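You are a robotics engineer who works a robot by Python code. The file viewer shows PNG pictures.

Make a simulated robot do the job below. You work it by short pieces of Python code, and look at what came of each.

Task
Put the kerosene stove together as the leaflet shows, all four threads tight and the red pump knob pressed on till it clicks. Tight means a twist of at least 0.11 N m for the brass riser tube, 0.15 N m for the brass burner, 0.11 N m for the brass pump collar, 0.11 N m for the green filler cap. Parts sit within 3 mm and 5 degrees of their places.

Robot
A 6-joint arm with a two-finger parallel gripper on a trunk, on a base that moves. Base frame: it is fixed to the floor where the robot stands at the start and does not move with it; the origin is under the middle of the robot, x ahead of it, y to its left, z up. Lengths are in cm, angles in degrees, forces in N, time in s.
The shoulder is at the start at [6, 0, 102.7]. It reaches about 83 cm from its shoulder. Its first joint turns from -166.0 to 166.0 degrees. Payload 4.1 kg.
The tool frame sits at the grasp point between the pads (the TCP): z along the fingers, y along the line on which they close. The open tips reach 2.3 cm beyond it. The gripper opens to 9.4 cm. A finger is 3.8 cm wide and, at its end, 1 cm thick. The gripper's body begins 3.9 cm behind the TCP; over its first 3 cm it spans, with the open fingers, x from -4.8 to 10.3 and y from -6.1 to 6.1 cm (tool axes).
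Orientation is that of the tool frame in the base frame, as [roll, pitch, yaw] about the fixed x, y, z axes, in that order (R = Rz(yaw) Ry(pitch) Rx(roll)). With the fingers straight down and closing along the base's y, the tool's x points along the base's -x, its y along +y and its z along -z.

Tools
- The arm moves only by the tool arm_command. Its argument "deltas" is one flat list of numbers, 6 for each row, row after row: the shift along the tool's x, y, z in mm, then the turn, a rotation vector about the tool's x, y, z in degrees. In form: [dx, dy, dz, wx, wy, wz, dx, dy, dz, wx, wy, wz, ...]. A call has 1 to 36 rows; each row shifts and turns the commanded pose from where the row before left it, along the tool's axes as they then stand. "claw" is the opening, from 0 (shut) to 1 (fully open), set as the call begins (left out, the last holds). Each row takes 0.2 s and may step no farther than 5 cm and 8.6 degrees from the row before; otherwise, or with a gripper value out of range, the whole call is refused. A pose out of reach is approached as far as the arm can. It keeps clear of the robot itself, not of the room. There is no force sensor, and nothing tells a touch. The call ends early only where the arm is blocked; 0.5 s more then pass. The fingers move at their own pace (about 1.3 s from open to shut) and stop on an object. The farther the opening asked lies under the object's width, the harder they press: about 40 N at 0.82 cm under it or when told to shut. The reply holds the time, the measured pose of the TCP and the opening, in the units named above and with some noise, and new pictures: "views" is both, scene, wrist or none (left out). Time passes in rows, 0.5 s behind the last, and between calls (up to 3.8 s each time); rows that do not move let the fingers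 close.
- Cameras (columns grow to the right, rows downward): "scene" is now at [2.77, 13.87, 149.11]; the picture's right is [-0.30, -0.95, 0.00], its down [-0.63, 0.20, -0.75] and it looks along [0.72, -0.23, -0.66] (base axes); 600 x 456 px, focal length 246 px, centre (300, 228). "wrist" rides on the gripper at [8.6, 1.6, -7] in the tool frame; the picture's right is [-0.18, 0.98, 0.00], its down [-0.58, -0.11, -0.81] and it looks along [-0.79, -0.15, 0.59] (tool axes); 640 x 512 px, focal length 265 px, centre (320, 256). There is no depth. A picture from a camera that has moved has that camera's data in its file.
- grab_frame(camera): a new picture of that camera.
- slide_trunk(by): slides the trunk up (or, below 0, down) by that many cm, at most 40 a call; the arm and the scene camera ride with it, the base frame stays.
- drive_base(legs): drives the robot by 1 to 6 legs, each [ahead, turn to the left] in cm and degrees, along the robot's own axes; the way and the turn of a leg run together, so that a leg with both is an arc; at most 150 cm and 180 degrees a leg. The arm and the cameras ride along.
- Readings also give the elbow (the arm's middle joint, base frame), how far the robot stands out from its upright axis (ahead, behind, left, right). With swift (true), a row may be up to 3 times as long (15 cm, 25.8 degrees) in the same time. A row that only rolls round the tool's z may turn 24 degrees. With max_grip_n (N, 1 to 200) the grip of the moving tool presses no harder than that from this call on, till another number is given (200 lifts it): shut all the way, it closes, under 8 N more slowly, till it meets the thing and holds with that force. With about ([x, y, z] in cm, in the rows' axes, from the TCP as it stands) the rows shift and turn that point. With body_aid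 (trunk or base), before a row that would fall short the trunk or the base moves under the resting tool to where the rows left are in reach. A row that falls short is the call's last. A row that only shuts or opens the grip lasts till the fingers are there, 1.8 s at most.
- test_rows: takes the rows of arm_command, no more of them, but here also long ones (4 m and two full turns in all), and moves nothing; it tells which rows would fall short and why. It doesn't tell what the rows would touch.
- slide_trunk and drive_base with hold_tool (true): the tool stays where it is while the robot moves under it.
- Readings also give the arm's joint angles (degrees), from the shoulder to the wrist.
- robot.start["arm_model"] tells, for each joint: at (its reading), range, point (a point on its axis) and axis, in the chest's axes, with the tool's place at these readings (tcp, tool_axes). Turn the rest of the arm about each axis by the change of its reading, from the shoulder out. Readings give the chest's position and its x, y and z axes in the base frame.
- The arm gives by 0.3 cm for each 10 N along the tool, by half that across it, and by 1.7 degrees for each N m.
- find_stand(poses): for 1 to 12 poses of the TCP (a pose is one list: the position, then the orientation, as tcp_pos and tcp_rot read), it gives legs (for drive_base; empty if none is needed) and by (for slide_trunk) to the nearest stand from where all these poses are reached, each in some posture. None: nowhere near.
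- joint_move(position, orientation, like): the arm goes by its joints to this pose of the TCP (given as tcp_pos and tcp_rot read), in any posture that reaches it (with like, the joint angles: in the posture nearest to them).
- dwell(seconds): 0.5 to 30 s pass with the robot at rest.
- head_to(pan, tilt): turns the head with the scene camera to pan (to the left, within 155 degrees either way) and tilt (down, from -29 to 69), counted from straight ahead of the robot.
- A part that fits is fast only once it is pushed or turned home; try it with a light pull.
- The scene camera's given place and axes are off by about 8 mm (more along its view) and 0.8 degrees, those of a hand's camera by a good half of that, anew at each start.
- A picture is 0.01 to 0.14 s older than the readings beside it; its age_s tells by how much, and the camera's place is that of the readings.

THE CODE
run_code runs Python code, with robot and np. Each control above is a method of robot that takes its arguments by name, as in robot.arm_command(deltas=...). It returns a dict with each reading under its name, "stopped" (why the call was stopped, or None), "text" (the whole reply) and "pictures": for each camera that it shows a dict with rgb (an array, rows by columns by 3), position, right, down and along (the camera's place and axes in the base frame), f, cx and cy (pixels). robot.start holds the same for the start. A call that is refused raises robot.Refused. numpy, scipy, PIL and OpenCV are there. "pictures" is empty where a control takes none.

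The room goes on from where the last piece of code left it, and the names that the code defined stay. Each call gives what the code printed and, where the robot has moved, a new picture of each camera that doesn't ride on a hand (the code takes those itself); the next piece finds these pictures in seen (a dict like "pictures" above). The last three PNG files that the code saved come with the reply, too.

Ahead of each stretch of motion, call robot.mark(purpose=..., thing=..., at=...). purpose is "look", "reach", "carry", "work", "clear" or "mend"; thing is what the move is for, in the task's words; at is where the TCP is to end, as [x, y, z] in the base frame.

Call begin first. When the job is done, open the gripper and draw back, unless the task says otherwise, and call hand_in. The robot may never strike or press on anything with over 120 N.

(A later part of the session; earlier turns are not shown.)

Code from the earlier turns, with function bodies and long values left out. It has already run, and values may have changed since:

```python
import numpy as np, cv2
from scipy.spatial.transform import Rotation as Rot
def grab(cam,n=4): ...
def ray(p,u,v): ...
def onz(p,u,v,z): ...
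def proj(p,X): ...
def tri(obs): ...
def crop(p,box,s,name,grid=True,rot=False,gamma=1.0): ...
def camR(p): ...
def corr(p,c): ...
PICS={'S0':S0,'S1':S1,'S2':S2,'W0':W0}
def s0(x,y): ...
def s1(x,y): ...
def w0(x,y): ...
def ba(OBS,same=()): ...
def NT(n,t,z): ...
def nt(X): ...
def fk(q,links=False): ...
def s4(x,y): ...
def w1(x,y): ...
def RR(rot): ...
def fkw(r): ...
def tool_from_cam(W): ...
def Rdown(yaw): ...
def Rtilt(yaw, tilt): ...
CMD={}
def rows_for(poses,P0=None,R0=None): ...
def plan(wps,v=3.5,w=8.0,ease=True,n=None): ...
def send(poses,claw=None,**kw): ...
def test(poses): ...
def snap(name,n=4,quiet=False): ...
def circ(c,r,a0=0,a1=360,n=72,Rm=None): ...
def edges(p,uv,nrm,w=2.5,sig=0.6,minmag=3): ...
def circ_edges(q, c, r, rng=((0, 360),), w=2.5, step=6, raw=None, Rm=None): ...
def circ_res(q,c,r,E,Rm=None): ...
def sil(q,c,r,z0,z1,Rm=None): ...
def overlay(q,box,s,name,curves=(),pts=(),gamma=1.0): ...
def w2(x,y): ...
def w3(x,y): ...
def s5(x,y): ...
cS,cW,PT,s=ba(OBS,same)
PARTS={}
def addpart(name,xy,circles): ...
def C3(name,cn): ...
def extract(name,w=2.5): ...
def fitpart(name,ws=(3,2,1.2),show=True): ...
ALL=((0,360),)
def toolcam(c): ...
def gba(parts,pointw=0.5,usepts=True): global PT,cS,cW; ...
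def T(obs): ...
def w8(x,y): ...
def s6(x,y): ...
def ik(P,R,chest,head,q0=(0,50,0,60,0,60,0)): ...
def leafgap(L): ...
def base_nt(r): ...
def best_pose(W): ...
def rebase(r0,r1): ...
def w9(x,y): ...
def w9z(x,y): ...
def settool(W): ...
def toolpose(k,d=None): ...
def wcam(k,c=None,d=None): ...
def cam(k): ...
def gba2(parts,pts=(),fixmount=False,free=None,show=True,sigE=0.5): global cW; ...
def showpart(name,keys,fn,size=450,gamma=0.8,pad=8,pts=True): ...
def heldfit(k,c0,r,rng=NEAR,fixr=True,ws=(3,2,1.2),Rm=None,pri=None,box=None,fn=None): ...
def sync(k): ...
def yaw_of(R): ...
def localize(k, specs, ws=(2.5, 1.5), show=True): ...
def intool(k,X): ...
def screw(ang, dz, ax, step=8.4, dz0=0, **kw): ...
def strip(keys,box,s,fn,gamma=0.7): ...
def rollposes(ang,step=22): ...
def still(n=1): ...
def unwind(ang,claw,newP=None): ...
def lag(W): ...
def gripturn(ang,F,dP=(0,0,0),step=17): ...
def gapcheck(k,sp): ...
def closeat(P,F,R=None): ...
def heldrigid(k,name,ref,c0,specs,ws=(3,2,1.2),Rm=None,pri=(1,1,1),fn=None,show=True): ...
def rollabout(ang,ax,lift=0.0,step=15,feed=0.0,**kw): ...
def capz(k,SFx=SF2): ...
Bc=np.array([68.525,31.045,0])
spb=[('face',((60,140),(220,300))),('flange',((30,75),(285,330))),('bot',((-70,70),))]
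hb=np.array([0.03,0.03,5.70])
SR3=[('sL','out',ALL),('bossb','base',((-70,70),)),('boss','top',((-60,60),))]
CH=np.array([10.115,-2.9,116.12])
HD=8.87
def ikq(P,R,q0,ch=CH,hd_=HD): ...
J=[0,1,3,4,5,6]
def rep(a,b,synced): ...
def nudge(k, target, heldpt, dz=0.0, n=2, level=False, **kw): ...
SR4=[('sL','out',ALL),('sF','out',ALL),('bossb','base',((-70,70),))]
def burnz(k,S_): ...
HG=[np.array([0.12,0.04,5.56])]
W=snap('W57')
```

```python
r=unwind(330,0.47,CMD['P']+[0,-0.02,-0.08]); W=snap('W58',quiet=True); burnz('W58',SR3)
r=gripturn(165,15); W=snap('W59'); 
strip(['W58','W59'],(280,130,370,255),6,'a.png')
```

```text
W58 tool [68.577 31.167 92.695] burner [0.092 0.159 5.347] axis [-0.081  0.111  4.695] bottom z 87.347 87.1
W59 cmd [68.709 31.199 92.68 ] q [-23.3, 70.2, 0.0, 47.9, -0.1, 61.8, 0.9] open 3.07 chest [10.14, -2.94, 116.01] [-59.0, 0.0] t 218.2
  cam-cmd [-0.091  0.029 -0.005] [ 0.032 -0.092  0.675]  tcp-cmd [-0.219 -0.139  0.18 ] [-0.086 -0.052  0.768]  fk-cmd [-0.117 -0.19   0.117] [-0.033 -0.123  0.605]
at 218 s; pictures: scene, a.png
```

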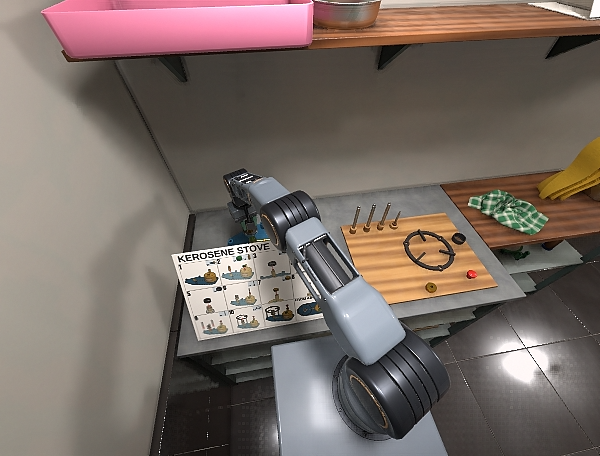

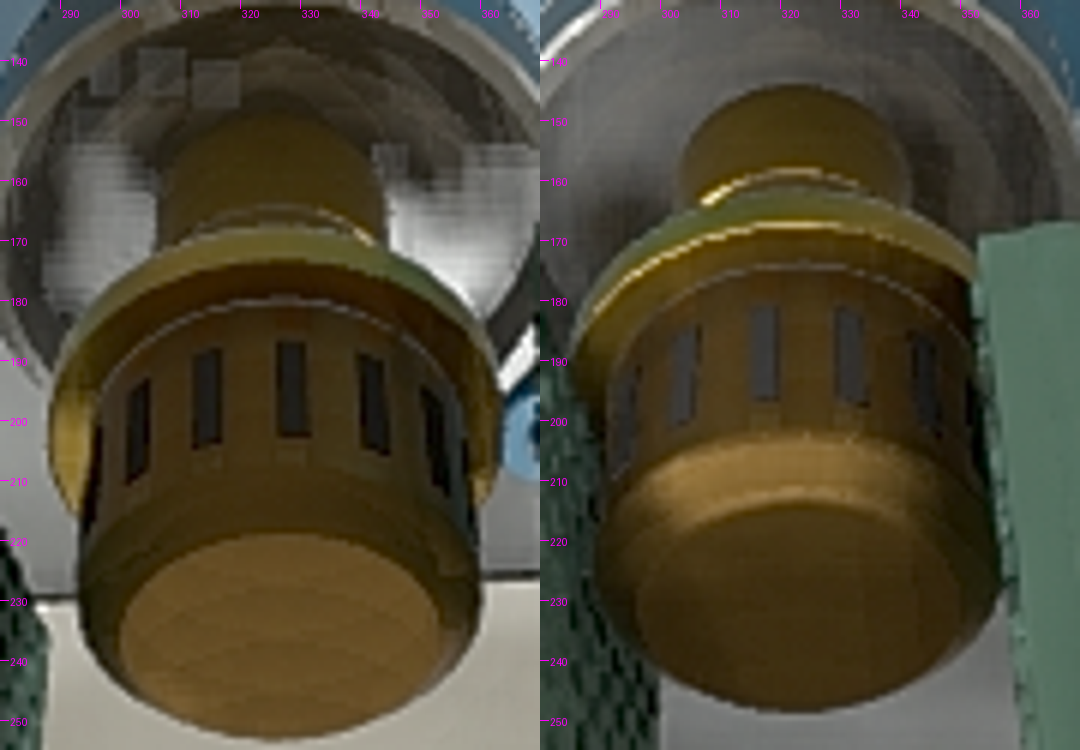

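```python
r=gripturn(18,24,step=6); W=snap('W60'); print('lag',lag(W))
burnz('W60',[('sL','out',ALL),('bossb','base',((-70,70),))])
strip(['W59','W60'],(280,130,370,255),6,'a.png'); crop(W,(0,0,640,330),2,'b.png')
```

```text
W60 cmd [68.709 31.199 92.68 ] q [-23.3, 70.1, 0.0, 48.2, -0.2, 61.7, 18.5] open 3.01 chest [10.14, -2.94, 116.01] [-59.0, 0.0] t 219.5
  cam-cmd [-0.05  -0.156  0.054] [-0.149 -0.035  1.047]  tcp-cmd [-0.159 -0.279  0.07 ] [-0.097 -0.023  1.068]  fk-cmd [-0.174 -0.263  0.064] [-0.156 -0.084  1.047]
lag 1.0469734920373859
W60 tool [68.64  31.04  92.792] burner [0.275 0.053 5.445] axis [0.112 0.043 4.792] bottom z 87.347 87.107
at 219 s; pictures: scene, a.png, b.png
```

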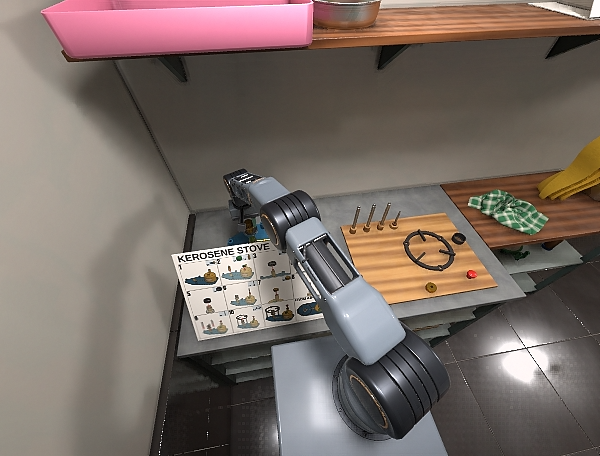

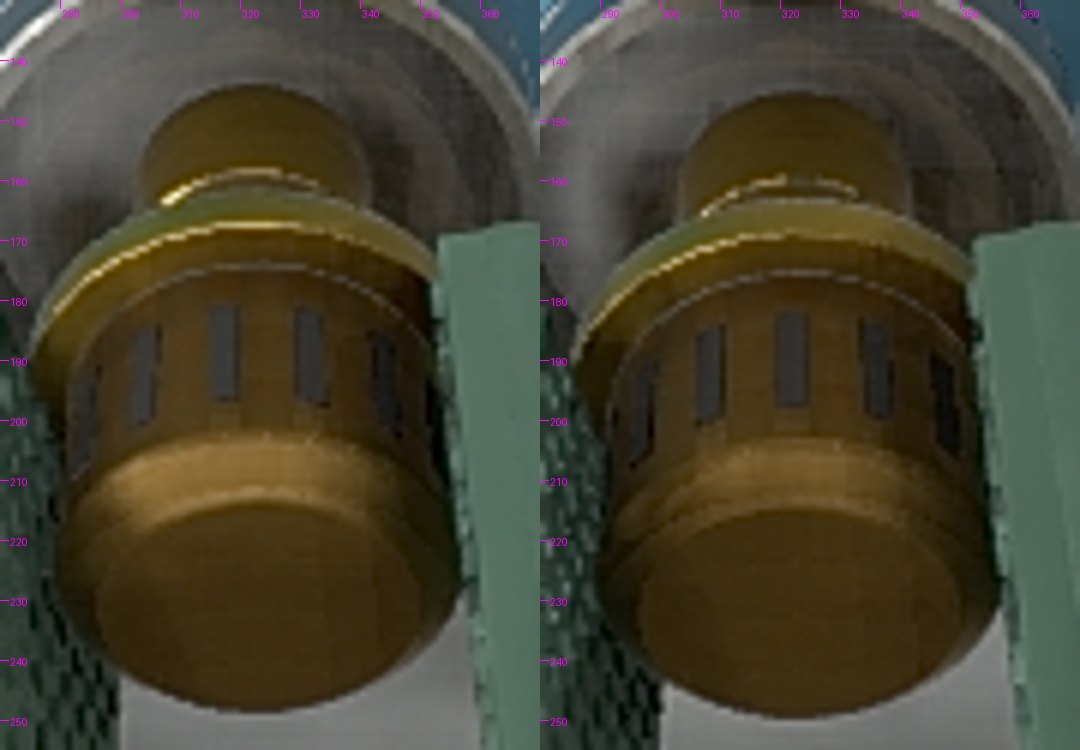

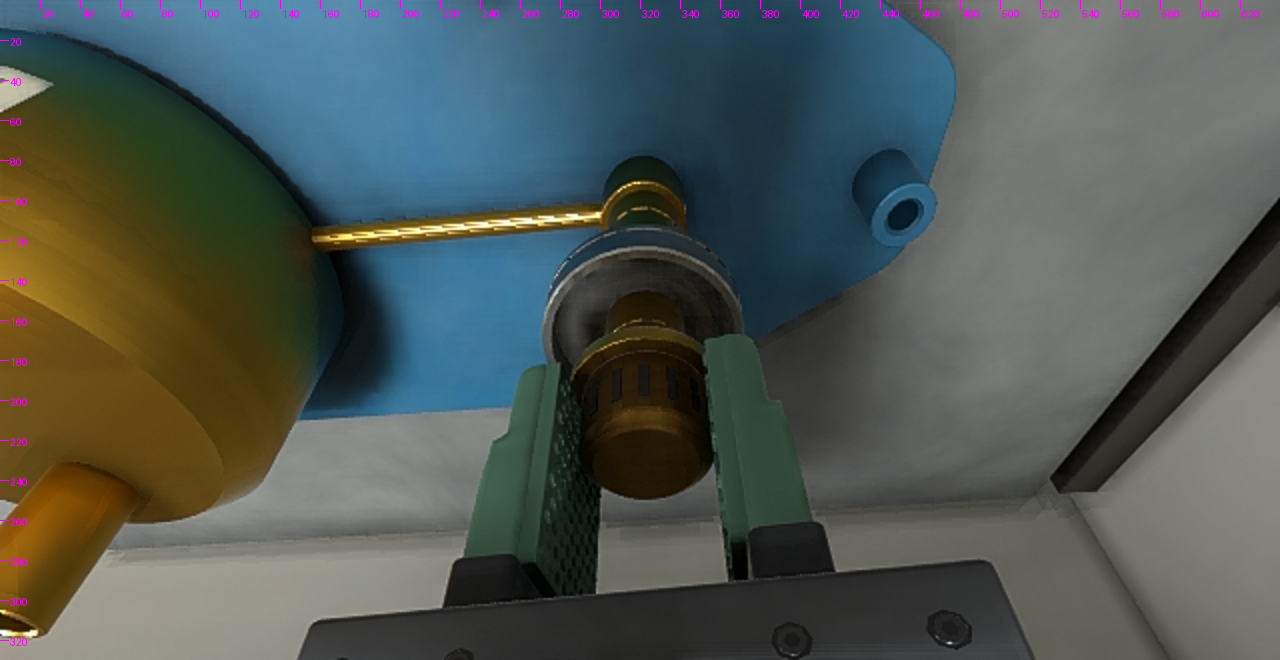

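```python
Rc_=np.r_[PARTS['ring']['xy'],0]
for dzc in (0,-12):
  for th_ in (30,33,36,42):
    for yaw in (303,308):
        R=Rtilt(yaw,th_); Pg=Rc_+[0,0,82.55]
        q,e,L=ik(Pg,R,CH+[0,0,dzc],HD,(0,70,0,50,0,45,-165)); print(dzc,th_,yaw,q[J].round(0),round(e,2))
for yaw in (375,380):
    q,e,L=ik(Bc+[0,0,93.3],Rtilt(yaw,33),CH,HD,(0,50,0,80,0,20,-165)); print('place',yaw,q[J].round(0),round(e,2),leafgap(L).round(1))
for yaw in (300,320,340,355):
    q,e,L=ik(Bc+[0,0,93.3],Rtilt(yaw,33),CH,HD,(0,50,0,80,-40,30,-105)); print('place',yaw,q[J].round(0),round(e,2),leafgap(L).round(1))
```

```text
0 30 303 [  50.   99.   13.  -12.   38. -157.] 0.99
0 30 308 [  51.   99.   13.   -8.   37. -165.] 0.86
0 33 303 [  50.  100.   13.  -15.   35. -155.] 0.49
0 33 308 [  51.  100.   13.  -10.   34. -164.] 0.34
0 36 303 [  50.  100.   13.  -17.   33. -152.] 0.02
0 36 308 [  51.   96.   21.  -13.   28. -160.] 0.0
0 42 303 [  50.   92.   32.  -36.   19. -133.] 0.0
0 42 308 [  50.   91.   34.  -28.   15. -145.] 0.0
-12 30 303 [  50.   78.   34.  -12.   40. -157.] 0.0
-12 30 308 [  51.   77.   35.   -8.   38. -165.] 0.0
-12 33 303 [  50.   75.   40.  -15.   34. -154.] 0.0
-12 33 308 [  51.   75.   41.  -10.   32. -163.] 0.0
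-12 36 303 [  50.   74.   44.  -20.   29. -149.] 0.0
-12 36 308 [  51.   73.   46.  -13.   26. -160.] 0.0
-12 42 303 [  50.   71.   51.  -34.   20. -135.] 0.0
-12 42 308 [  50.   71.   53.  -25.   17. -148.] 0.0
place 375 [ -26.   55.   83.  -47.   15. -117.] 0.0 9.4
place 380 [ -26.   55.   84.  -41.   12. -128.] 0.0 9.5
place 300 [-32.  77.  39. -34.  74. -67.] 0.0 10.6
place 320 [-32.  67.  58. -40.  56. -75.] 0.0 10.7
place 340 [-31.  61.  71. -47.  40. -85.] 0.0 9.9
place 355 [-29.  58.  77. -51.  29. -95.] 0.0 9.5
at 219 s; pictures: none, as the robot has not moved
```

```python
robot.mark(purpose='clear',thing='brass burner',at=list(Bc+[0,0,99]))
r=send(still(),claw=0.5,max_grip_n=30); W=snap('W61',quiet=True); print('free lag',lag(W))
CMD['P']=CMD['P']+[-0.13,-0.14,0.02]; CMD['R']=Rot.from_rotvec(np.radians([-0.05,-0.03,0.2])).as_matrix()@CMD['R']
Rr=Rtilt(306,31)
robot.mark(purpose='reach',thing='black flame ring',at=list(Rc_+[0,0,82.6]))
ps=plan([(CMD['P']+[0,0,5],Rdown(197)),(NT(71,8,102),Rdown(215)),(NT(66,-20,103),Rtilt(255,10)),(NT(61,-48,102.5),Rtilt(290,24)),(Rc_+[-0.5,0.5,101],Rr)],v=4.5); test(ps); print(len(ps))
r=send(ps,claw=0.72); W=snap('W62'); 
robot.mark(purpose='reach',thing='black flame ring',at=list(Rc_+[0,0,82.6]))
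crop(W,(0,0,640,330),2,'a.png'); showpart('ring',['W62'],'b.png')
```

```text
free lag 0.11534130081004454
every row is in reach
25
W62 cmd [ 68.296 -51.181 101.   ] q [50.7, 66.6, 0.0, 44.9, -10.1, 38.6, -161.6] open 6.8 chest [10.21, -2.85, 116.01] [-59.0, 0.0] t 225.7
  cam-cmd [-0.036  0.221 -0.135] [0.062 0.178 0.029]  tcp-cmd [-0.056  0.121  0.03 ] [ 0.03   0.128 -0.051]  fk-cmd [-0.064  0.041 -0.076] [ 0.032  0.104 -0.011]
at 226 s; pictures: scene, a.png, b.png
```

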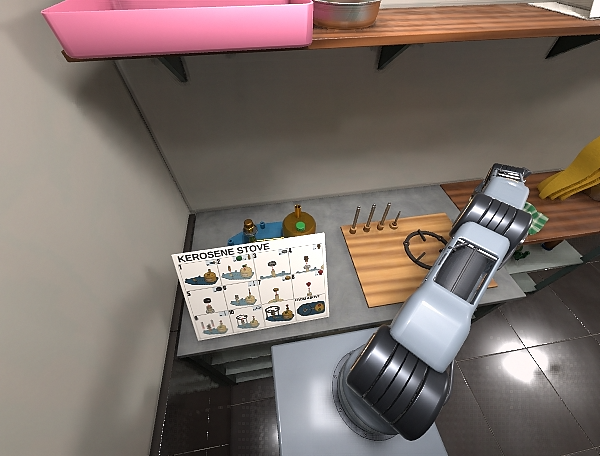

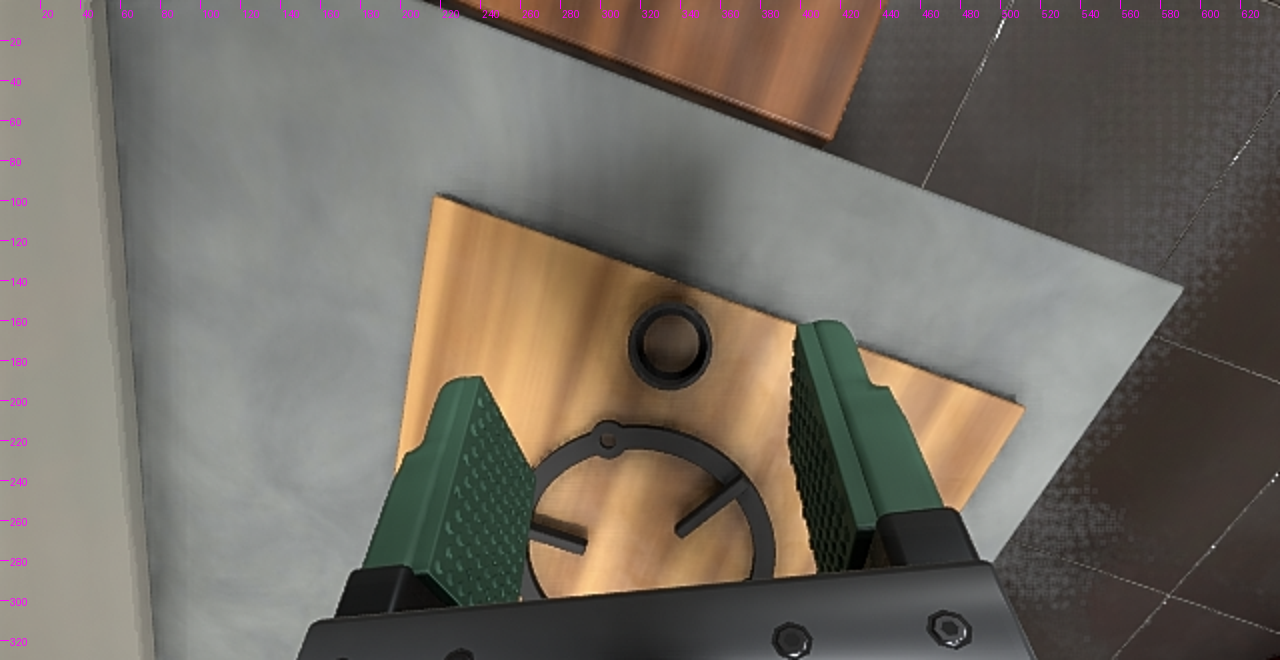

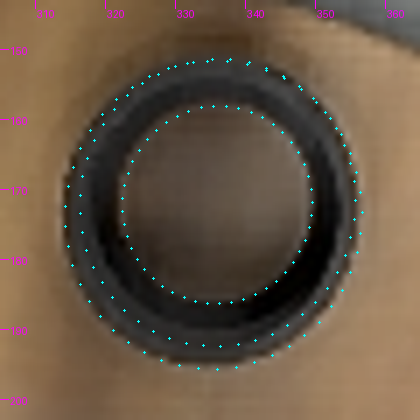

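```python
r=robot.slide_trunk(by=-12); CMD['r']=r; CMD['P']=CMD['P']+[0,0,-12]; W=snap('W63')
PARTS['ring']['spec']+=[('W63','top',ALL),('W63','hole',((130,230),)),('W62','top',ALL)]
extract('ring',1.5); gba2(['ring'],fixmount=True)
showpart('ring',['W63'],'b.png',size=700); crop(W,(0,0,640,330),2,'a.png')
```

```text
W63 cmd [ 68.296 -51.181  89.   ] q [50.7, 66.6, 0.0, 45.0, -10.1, 38.5, -161.5] open 6.8 chest [10.17, -2.95, 104.11] [-47.0, 12.0] t 227.9
  cam-cmd [-0.074  0.22  -0.019] [ 0.051 -0.016 -0.057]  tcp-cmd [-0.096  0.081 -0.06 ] [0.081 0.059 0.   ]  fk-cmd [-0.113 -0.044 -0.039] [ 0.074  0.059 -0.08 ]
cW [ 0.027  0.189  0.112 -0.232  0.115 -0.458] sd [0.001 0.001 0.001 0.001 0.001 0.001] cam in tool [ 8.959  1.477 -7.343] finger [1.87  2.314 0.076] rms 0.329
{'W0': [-0.0, -0.01, 0.0, 0.01, 0.01, 0.02], 'W2': [-0.01, -0.02, -0.01, 0.04, -0.03, 0.04], 'W3': [0.01, -0.0, 0.0, 0.01, 0.04, -0.02], 'W4': [0.0, -0.01, 0.01, 0.04, -0.04, -0.03], 'W62': [0.0, 0.01, -0.0, -0.03, 0.01, -0.01], 'W63': [0.0, 0.0, -0.0, -0.02, 0.0, 0.02], 'W8': [0.01, 0.01, -0.01, -0.04, 0.01, -0.01]}
ring [ 68.82  -51.694] {'top': [81.278, 2.347], 'bot': [79.386, 2.312], 'hole': [79.319, 1.582]}
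at 228 s; pictures: scene, b.png, a.png
```

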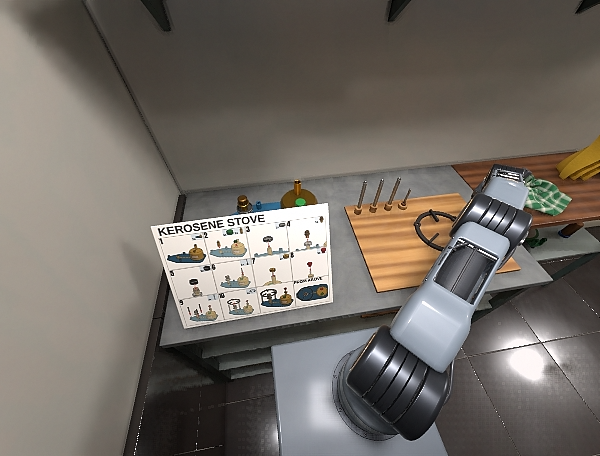

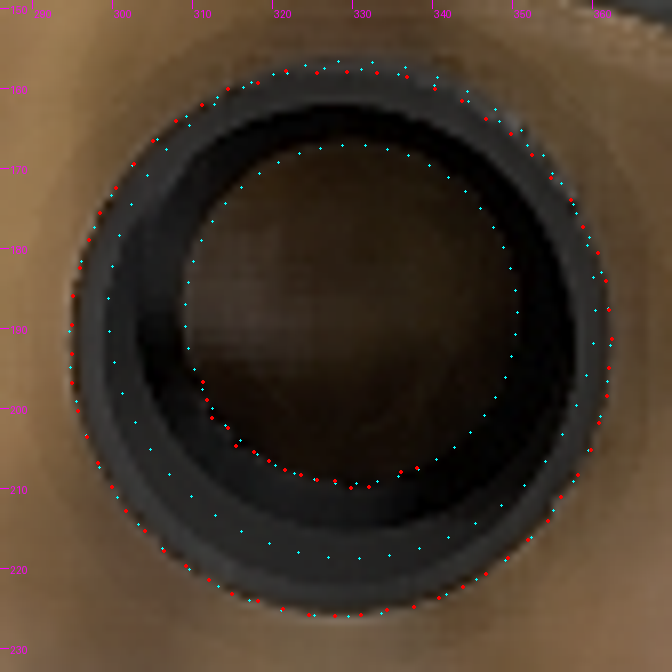

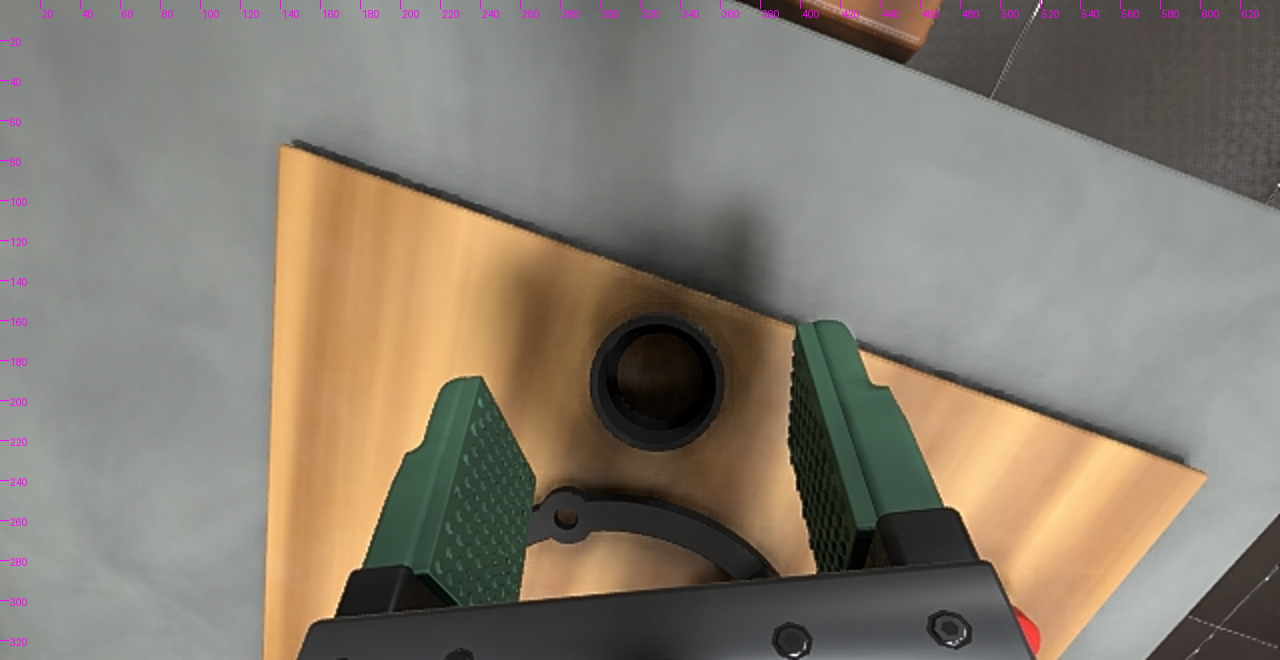

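```python
Rc_=np.r_[PARTS['ring']['xy'],0]; fw=np.array([np.cos(np.radians(306)),np.sin(np.radians(306)),0])
P,R=toolpose('W63'); CMD['P']=CMD['P']+0.7*(P-CMD['P'])
Pg=Rc_+0.2*fw+[0,0,82.65]; ps=plan([(Pg,Rr)],v=2.0); test(ps)
r=send(ps); W=snap('W64')
SG=[('ring','top',((-80,80),(140,220))),('ring','hole',((130,230),))]
localize('W64',SG,ws=(4,2.5,1.5)); P,R=toolpose('W64'); print(P-Pg, intool('W64',C3('ring','top')[0]))
showpart('ring',['W64'],'b.png',size=700,pad=30,pts=False)
```

```text
every row is in reach
W64 cmd [ 68.937 -51.855  82.65 ] q [50.7, 77.8, 0.0, 34.6, -10.3, 37.7, -161.3] open 6.8 chest [10.17, -2.95, 104.12] [-47.0, 12.0] t 229.5
  cam-cmd [ 0.031  0.083 -0.172] [-0.008  0.086  0.008]  tcp-cmd [ 0.043  0.005 -0.25 ] [-0.05   0.069 -0.052]  fk-cmd [ 0.036 -0.082 -0.142] [ 0.038  0.073 -0.045]
W64 d [ 0.003 -0.    -0.     0.003  0.071  0.047] med px 0.22 tool [ 68.977 -51.783  82.509] tool-cmd [ 0.04   0.073 -0.141] [-0.004  0.08  -0.014]
[ 0.04   0.073 -0.141] [-0.774  0.073  0.971]
at 229 s; pictures: scene, b.png
```

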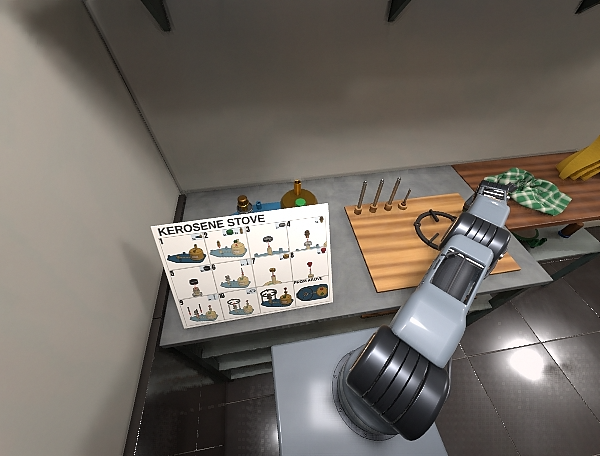

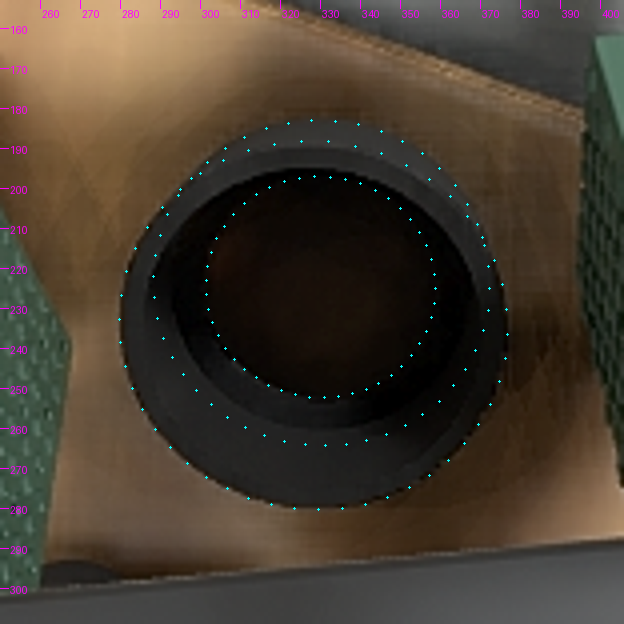

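```python
r=send(still(),claw=0,max_grip_n=20); W=snap('W65')
Rm=toolpose('W64')[1].T   # world axes in the tool frame
spr=[('top',((-60,60),(135,225))),('hole',((130,230),))]
c0=intool('W64',C3('ring','hole')[0]); print(c0)
heldrigid('W65','ring','hole',c0,spr,ws=(2.5,1.5),Rm=Rm,pri=(0.1,0.2,0.1))
robot.mark(purpose='carry',thing='black flame ring',at=list(Bc+[0,0,93.3]))
r=robot.slide_trunk(by=12); CMD['r']=r; CMD['P']=CMD['P']+[0,0,12]; W=snap('W66')
hr=heldrigid('W66','ring','hole',c0,[('top',((-60,60),(135,225))),('hole',ALL)],ws=(2.5,1.5),Rm=Rm,pri=(0.1,0.2,0.1),fn='b.png')
```

```text
W65 cmd [ 68.937 -51.855  82.65 ] q [50.8, 77.6, 0.0, 35.0, -9.9, 37.2, -161.4] open 4.53 chest [10.18, -2.95, 104.12] [-47.0, 12.0] t 231.0
  cam-cmd [ 0.051  0.305 -0.141] [ 0.108 -0.375 -0.074]  tcp-cmd [ 0.043 -0.025 -0.28 ] [-0.012 -0.325 -0.245]  fk-cmd [ 0.046 -0.122 -0.119] [ 0.119 -0.371 -0.132]
[-1.782  0.071  2.651]
W65 ring in tool [-1.869 -0.002  2.669] sd [0.038 0.013 0.025] med 0.296
W66 cmd [ 68.937 -51.855  94.65 ] q [50.8, 77.7, 0.0, 34.5, -9.8, 37.6, -161.6] open 4.53 chest [10.13, -2.88, 115.96] [-59.0, 0.0] t 233.0
  cam-cmd [ 0.1    0.085 -0.269] [ 0.111 -0.274 -0.043]  tcp-cmd [ 0.013  0.025 -0.22 ] [-0.012 -0.325 -0.245]  fk-cmd [ 0.049 -0.097 -0.102] [ 0.1   -0.337 -0.062]
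W66 ring in tool [-1.687  0.036  2.541] sd [0.024 0.009 0.024] med 0.366
at 233 s; pictures: scene, b.png
```

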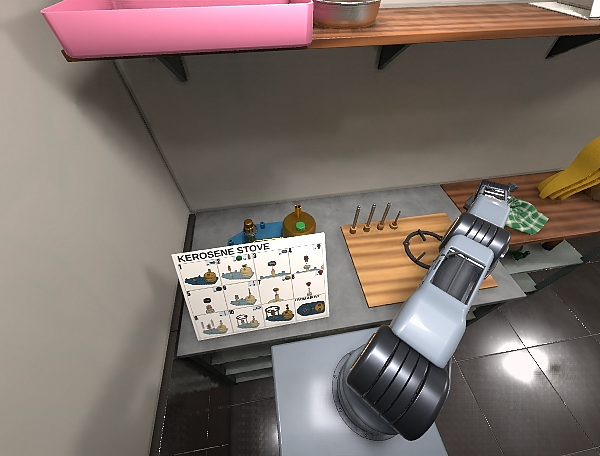

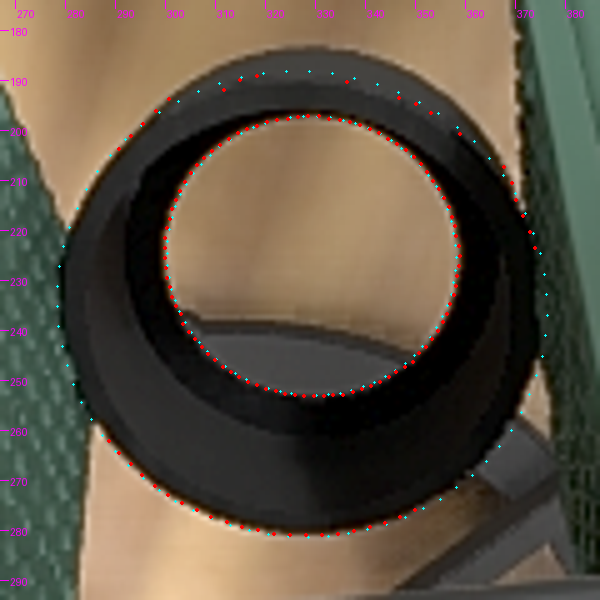

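```python
hr=np.array([-1.77,0.025,2.62]); P,R=toolpose('W66'); CMD['P']=CMD['P']+[0.04,0,-0.12]
Rr2=Rtilt(316,31)
def gripgap(P,R):
    pts=np.array([[x,y,z] for x in(-4.8,0,5,10.3,11.5) for y in(-6.1,0,6.1) for z in(-3.9,-7,-10)]+[[x,y,2.3] for x in(-1.9,1.9) for y in(-5,5)]); N=np.array([nt(p) for p in P+pts@R.T])
    dt=np.maximum(0,np.maximum(-3-N[:,1],N[:,1]-39)); u=np.clip(((N[:,0]-38.6)*14.9+(N[:,2]-78.5)*26.4)/(14.9**2+26.4**2),0,1)
    return np.sqrt((N[:,0]-38.6-14.9*u)**2+(N[:,2]-78.5-26.4*u)**2+dt**2).min()
def check(ps,q0=None):
    q=np.array(CMD['r']['joint angles'] if q0 is None else q0); out=[]
    for P,R in ps:
        q,e,L=ik(P,R,CH,HD,q); out.append((e,leafgap(L),gripgap(P,R),q[3],abs(q[6]),abs(q[5])))
    o=np.array(out); print('ik err',o[:,0].max().round(2),'arm gap',o[:,1].min().round(1),'hand gap',o[:,2].min().round(1),'min elbow',o[:,3].min().round(0),'max J6',o[:,4].max().round(0),'min J5',o[:,5].min().round(0),'end q',q[J].round(0),'rows',len(ps))
ps=plan([(NT(61,-52,100),Rr),(NT(67,-24,103),Rtilt(309,31)),(NT(72,0,103),Rtilt(312,31)),(NT(72.7,15,101.5),Rtilt(315,31)),(Bc+[0,0,95.0]-Rr2@hr,Rr2)],v=4.3); test(ps); check(ps)
```

```text
every row is in reach
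ik err 0.0 arm gap 14.6 hand gap 8.1 min elbow 43.0 max J6 159.0 min J5 25.0 end q [-32.  63.  57. -36.  62. -78.] rows 22
at 233 s; pictures: scene
```

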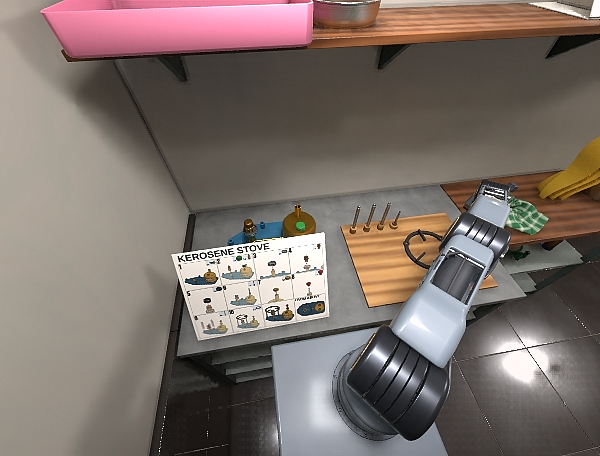

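```python
r=send(ps); W=snap('W67')
ZBB=87.05
addpart('burner2',Bc,{'face':[ZBB+5.147,1.181],'top':[ZBB+4.857,1.538],'flange':[ZBB+2.764,1.877]})
overlay(cam('W67'),(260,140,400,290),6,'b.png',[circ(*C3('burner2',c)) for c in('face','top','flange')],gamma=0.7); crop(W,(0,0,640,330),2,'a.png')
```

```text
W67 cmd [68.663 30.946 98.157] q [-31.7, 62.7, 0.0, 57.5, -35.7, 61.7, -77.4] open 4.53 chest [10.14, -2.87, 115.97] [-59.0, 0.0] t 237.9
  cam-cmd [-0.088  0.151 -0.11 ] [ 0.076 -0.184 -0.062]  tcp-cmd [-0.143  0.054 -0.077] [-0.008 -0.131 -0.148]  fk-cmd [-0.18   0.021 -0.063] [ 0.035 -0.147 -0.088]
at 238 s; pictures: scene, b.png, a.png
```

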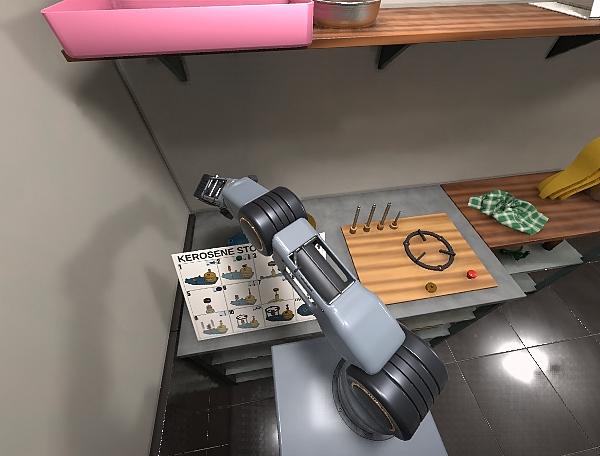

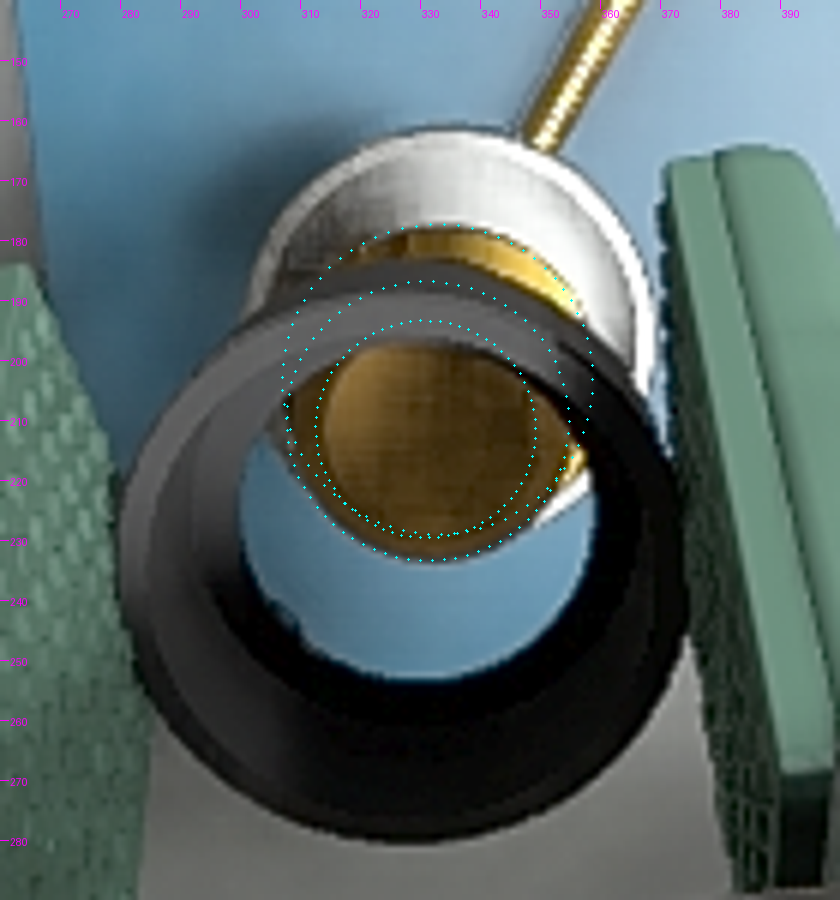

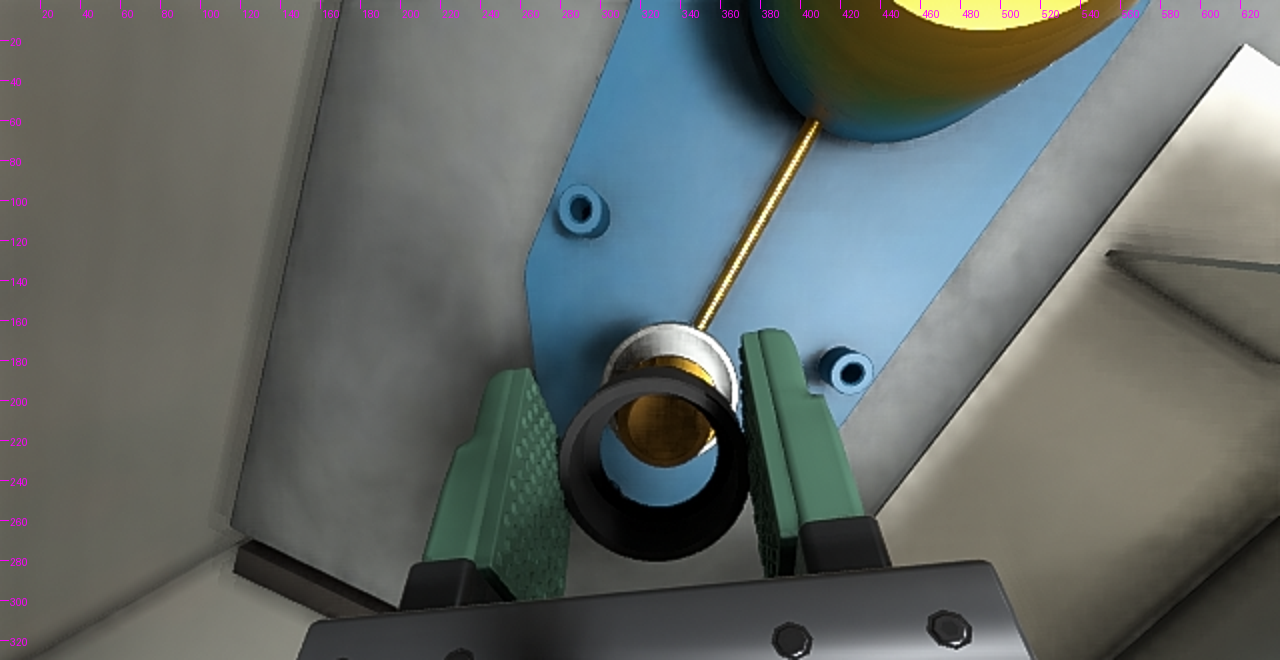

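```python
SBn=[('burner2','top',((125,235),)),('sF','out',ALL),('sN','out',ALL)]
localize('W67',SBn); P,R=toolpose('W67')
r=nudge('W67',Bc,hr,dz=92.25-(P+R@hr)[2],n=4); W=snap('W68'); localize('W68',SBn); P,R=toolpose('W68'); print('ring hole',P+R@hr,Bc)
overlay(cam('W68'),(270,170,390,290),6,'b.png',[circ(*C3('burner2',c)) for c in('face','top')],gamma=0.7)
```

```text
W67 d [-0.001 -0.004  0.008  0.064 -0.008  0.063] med px 0.22 tool [68.59  31.014 98.136] tool-cmd [-0.073  0.067 -0.021] [ 0.05  -0.17  -0.076]
nudge [ 0.063 -0.07  -2.729]
W68 cmd [68.726 30.876 95.429] q [-31.4, 65.5, 0.0, 56.8, -36.4, 59.8, -76.1] open 4.53 chest [10.15, -2.85, 115.97] [-59.0, 0.0] t 239.0
  cam-cmd [-0.087  0.074  0.039] [ 0.08  -0.177 -0.14 ]  tcp-cmd [-0.046 -0.046 -0.019] [-0.008 -0.131 -0.148]  fk-cmd [-0.042 -0.128  0.077] [ 0.134 -0.192 -0.182]
W68 d [ 0.008 -0.008  0.019  0.07  -0.009  0.038] med px 0.25 tool [68.738 30.834 95.499] tool-cmd [ 0.012 -0.042  0.07 ] [ 0.081 -0.179 -0.131]
ring hole [68.61  30.938 92.341] [68.525 31.045  0.   ]
at 239 s; pictures: scene, b.png
```

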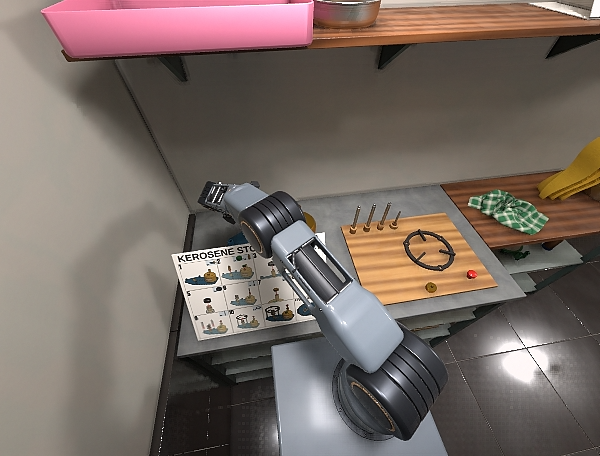

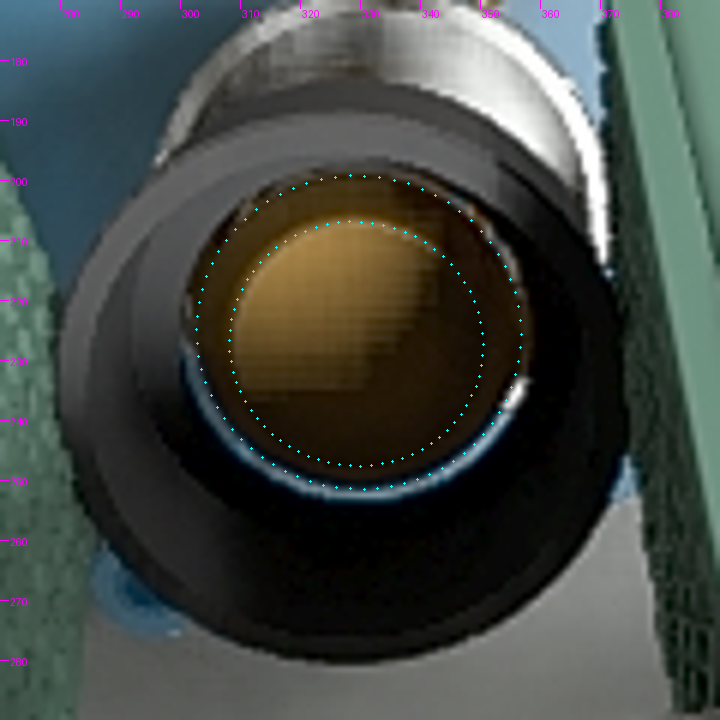

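```python
P,R=toolpose('W68'); d=Bc-(P+R@hr); d[2]=0
r=send(plan([(CMD['P']+d+[0,0,-0.15],None),(CMD['P']+d+[0,0,-1.0],None)],n=4,ease=False)); W=snap('W69')
SBn2=[('burner2','face',ALL),('sF','out',ALL),('sN','out',ALL)]
localize('W69',SBn2); P,R=toolpose('W69'); print('ring hole',P+R@hr)
ok=(P-CMD['P'])[2]<0.25
if ok:
    r=nudge('W69',Bc,hr,dz=89.95-(P+R@hr)[2],n=5); W=snap('W70'); localize('W70',SBn2); P,R=toolpose('W70'); print('ring hole',P+R@hr)
strip(['W68','W69']+(['W70'] if ok else []),(270,170,390,290),4,'b.png',gamma=0.6)
```

```text
W69 cmd [68.641 30.984 94.429] q [-31.6, 66.8, 0.0, 56.3, -36.7, 59.3, -75.4] open 4.53 chest [10.14, -2.85, 115.97] [-59.0, 0.0] t 240.0
  cam-cmd [-0.12   0.039 -0.091] [ 0.079 -0.167 -0.197]  tcp-cmd [-0.041  0.016 -0.069] [ 0.053 -0.191 -0.297]  fk-cmd [-0.1   -0.091 -0.013] [ 0.067 -0.2   -0.169]
W69 d [-0.006  0.009 -0.006  0.082  0.014 -0.008] med px 0.22 tool [68.636 30.986 94.363] tool-cmd [-0.006  0.002 -0.065] [ 0.065 -0.17  -0.217]
ring hole [68.507 31.088 91.206]
nudge [ 0.018 -0.043 -1.256]
W70 cmd [68.659 30.94  93.173] q [-31.6, 68.1, 0.0, 55.5, -37.0, 58.9, -75.0] open 4.53 chest [10.08, -2.9, 115.99] [-59.0, 0.0] t 241.2
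  cam-cmd [0.001 0.166 0.249] [ 0.057 -0.356 -0.122]  tcp-cmd [-0.049  0.08   0.437] [ 0.106 -0.382 -0.193]  fk-cmd [-0.094 -0.06   0.378] [ 0.038 -0.316 -0.146]
W70 d [-0.005  0.014 -0.004  0.038  0.004  0.001] med px 0.25 tool [68.65  31.006 93.529] tool-cmd [-0.009  0.066  0.356] [ 0.058 -0.339 -0.145]
ring hole [68.53  31.109 90.371]
at 241 s; pictures: scene, b.png
```

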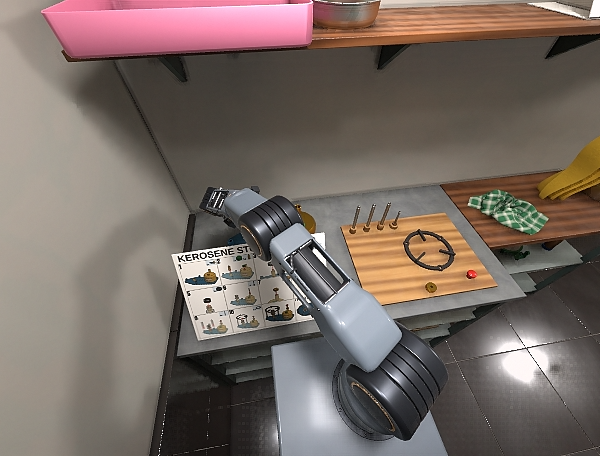

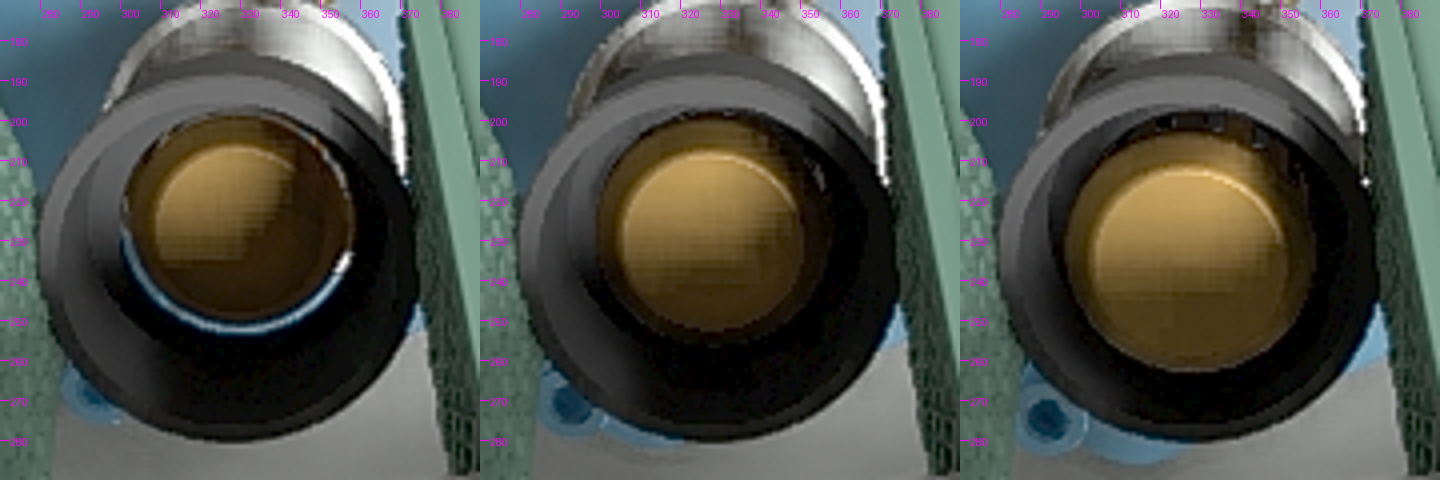

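```python
q=cam('W48'); o,d=ray(q,326,173.2); c=np.r_[PARTS['burner']['xy'],0]
from scipy.optimize import brentq
zs=np.linspace(81.5,83.5,201); rr_=[np.linalg.norm((o+d*(z-o[2])/d[2]-c)[:2]) for z in zs]; print('flange top above foot',zs[np.argmin(np.abs(np.array(rr_)-1.53))]-79.31)
PARTS['burner2']['spec']=[(k,'face',((-80,80),)) for k in('W69','W70')]+[(k,'face',((60,140),(220,300))) for k in('W58','W60','W61')]
localize('W61',[('sL','out',ALL),('bossb','base',((-70,70),))],show=False)
fitpart('burner2',ws=(3,2,1.2))
robot.mark(purpose='clear',thing='black flame ring',at=list(Bc+[0,0,100]))
r=send(still(),claw=0.68); W=snap('W71'); localize('W71',SBn2); P,R=toolpose('W71')
h=heldrigid('W71','ring','hole',intool('W71',Bc+[0,0,90.3]),[('top',((70,290),))],ws=(3,2,1.2),Rm=R.T,fn='a.png'); print(P+R@h)
```

```text
flange top above foot 3.1099999999999994
burner2 [68.534 31.026] {'face': [92.342, 1.198], 'top': [91.907, 1.538], 'flange': [89.814, 1.877]} med px 0.187
W71 cmd [68.659 30.94  93.173] q [-31.6, 68.4, 0.0, 55.4, -37.0, 58.7, -74.9] open 6.44 chest [10.12, -2.87, 115.96] [-59.0, 0.0] t 242.0
  cam-cmd [-0.001  0.266 -0.057] [ 0.066 -0.197 -0.07 ]  tcp-cmd [-0.099  0.01   0.017] [ 0.045 -0.322 -0.145]  fk-cmd [-0.083 -0.02   0.043] [ 0.084 -0.256 -0.126]
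W71 d [-0.025  0.02   0.023  0.078 -0.03   0.089] med px 0.22 tool [68.676 30.996 93.263] tool-cmd [0.017 0.055 0.09 ] [ 0.04  -0.214 -0.074]
W71 ring in tool [-1.704  0.037  2.367] sd [0.044 0.008 0.024] med 0.088
[68.487 31.139 90.356]
at 242 s; pictures: scene, a.png
```

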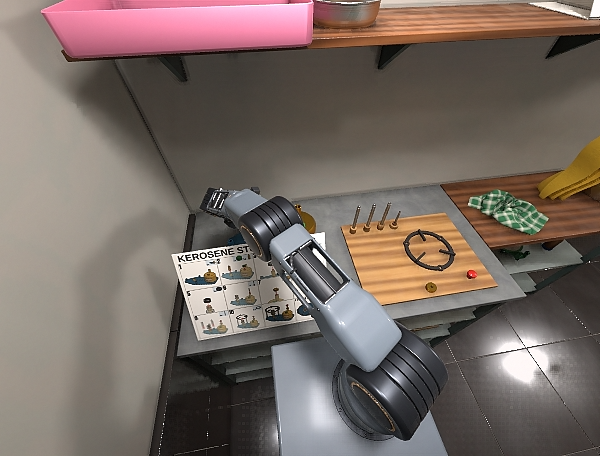

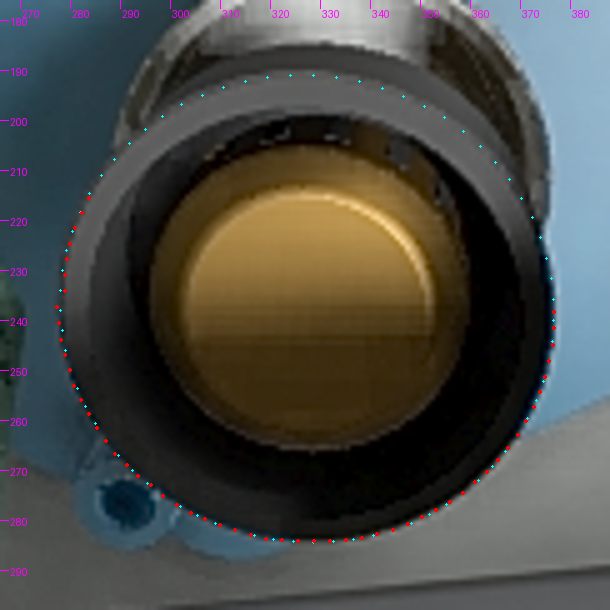

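```python
tc=toolcam(cW)
for nm,uv in {'rail L':(153,311),'rail R':(497,281)}.items():
    o,d=ray(tc,*uv); print(nm,o+d*(-3.9-o[2])/d[2])
xr=(o+d*(-3.9-o[2])/d[2])[0]
for nm,uv in {'rail L top':(131,380),'rail R top':(530,358),'body L':(127,397),'body R':(540,378),'body L2':(82,511),'body R2':(597,511)}.items():
    o,d=ray(tc,*uv); print(nm,[o+d*(x-o[0])/d[0] for x in (xr,xr+0.5)])
q=cam('W30'); o,d=ray(q,365,57.5); c=np.r_[PARTS['pump']['xy'],0]
for z in (89.5,89,88.7,88,87,86): print(z,np.linalg.norm((o+d*(z-o[2])/d[2]-c)[:2]))
rodtop=T([w3(1380,680),('W23',47.5,297.8),w0(888,960),('W9',143.3,202.8)])
addpart('rod',rodtop,{'top':[rodtop[2],0.3],'piston':[80.9,0.85],'holder':[80.5,1.6]})
showpart('rod',['W3','W23'],'a.png',size=700); crop(PICS['W25'],(0,235,130,330),9,'b.png')
crop(W,(100,240,600,512),2,'c.png',gamma=0.6)
```

```text
rail L [ 2.515 -4.883 -3.9  ]
rail R [ 2.452  4.837 -3.9  ]
rail L top [array([ 2.452, -4.778, -5.833]), array([ 2.952, -4.298, -5.949])]
rail R top [array([ 2.452,  4.788, -5.783]), array([ 2.952,  4.534, -5.903])]
body L [array([ 2.452, -4.703, -6.233]), array([ 2.952, -4.228, -6.319])]
body R [array([ 2.452,  4.804, -6.175]), array([ 2.952,  4.548, -6.265])]
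body L2 [array([ 2.452, -4.74 , -8.334]), array([ 2.952, -4.262, -8.258])]
body R2 [array([ 2.452,  4.747, -8.135]), array([ 2.952,  4.496, -8.074])]
89.5 0.5389687340991666
89 0.704413100139643
88.7 0.8036797437388079
88 1.0353019485400363
87 1.366190858125196
86 1.697079793106525
[ 76.372 -27.532  88.212] [ 71.125 -39.14   88.212] [array([-0.3,  0.1]), array([ 0.9, -0.5]), array([0.1, 0.2]), array([-0.3, -0.1])]
at 242 s; pictures: a.png, b.png, c.png
```

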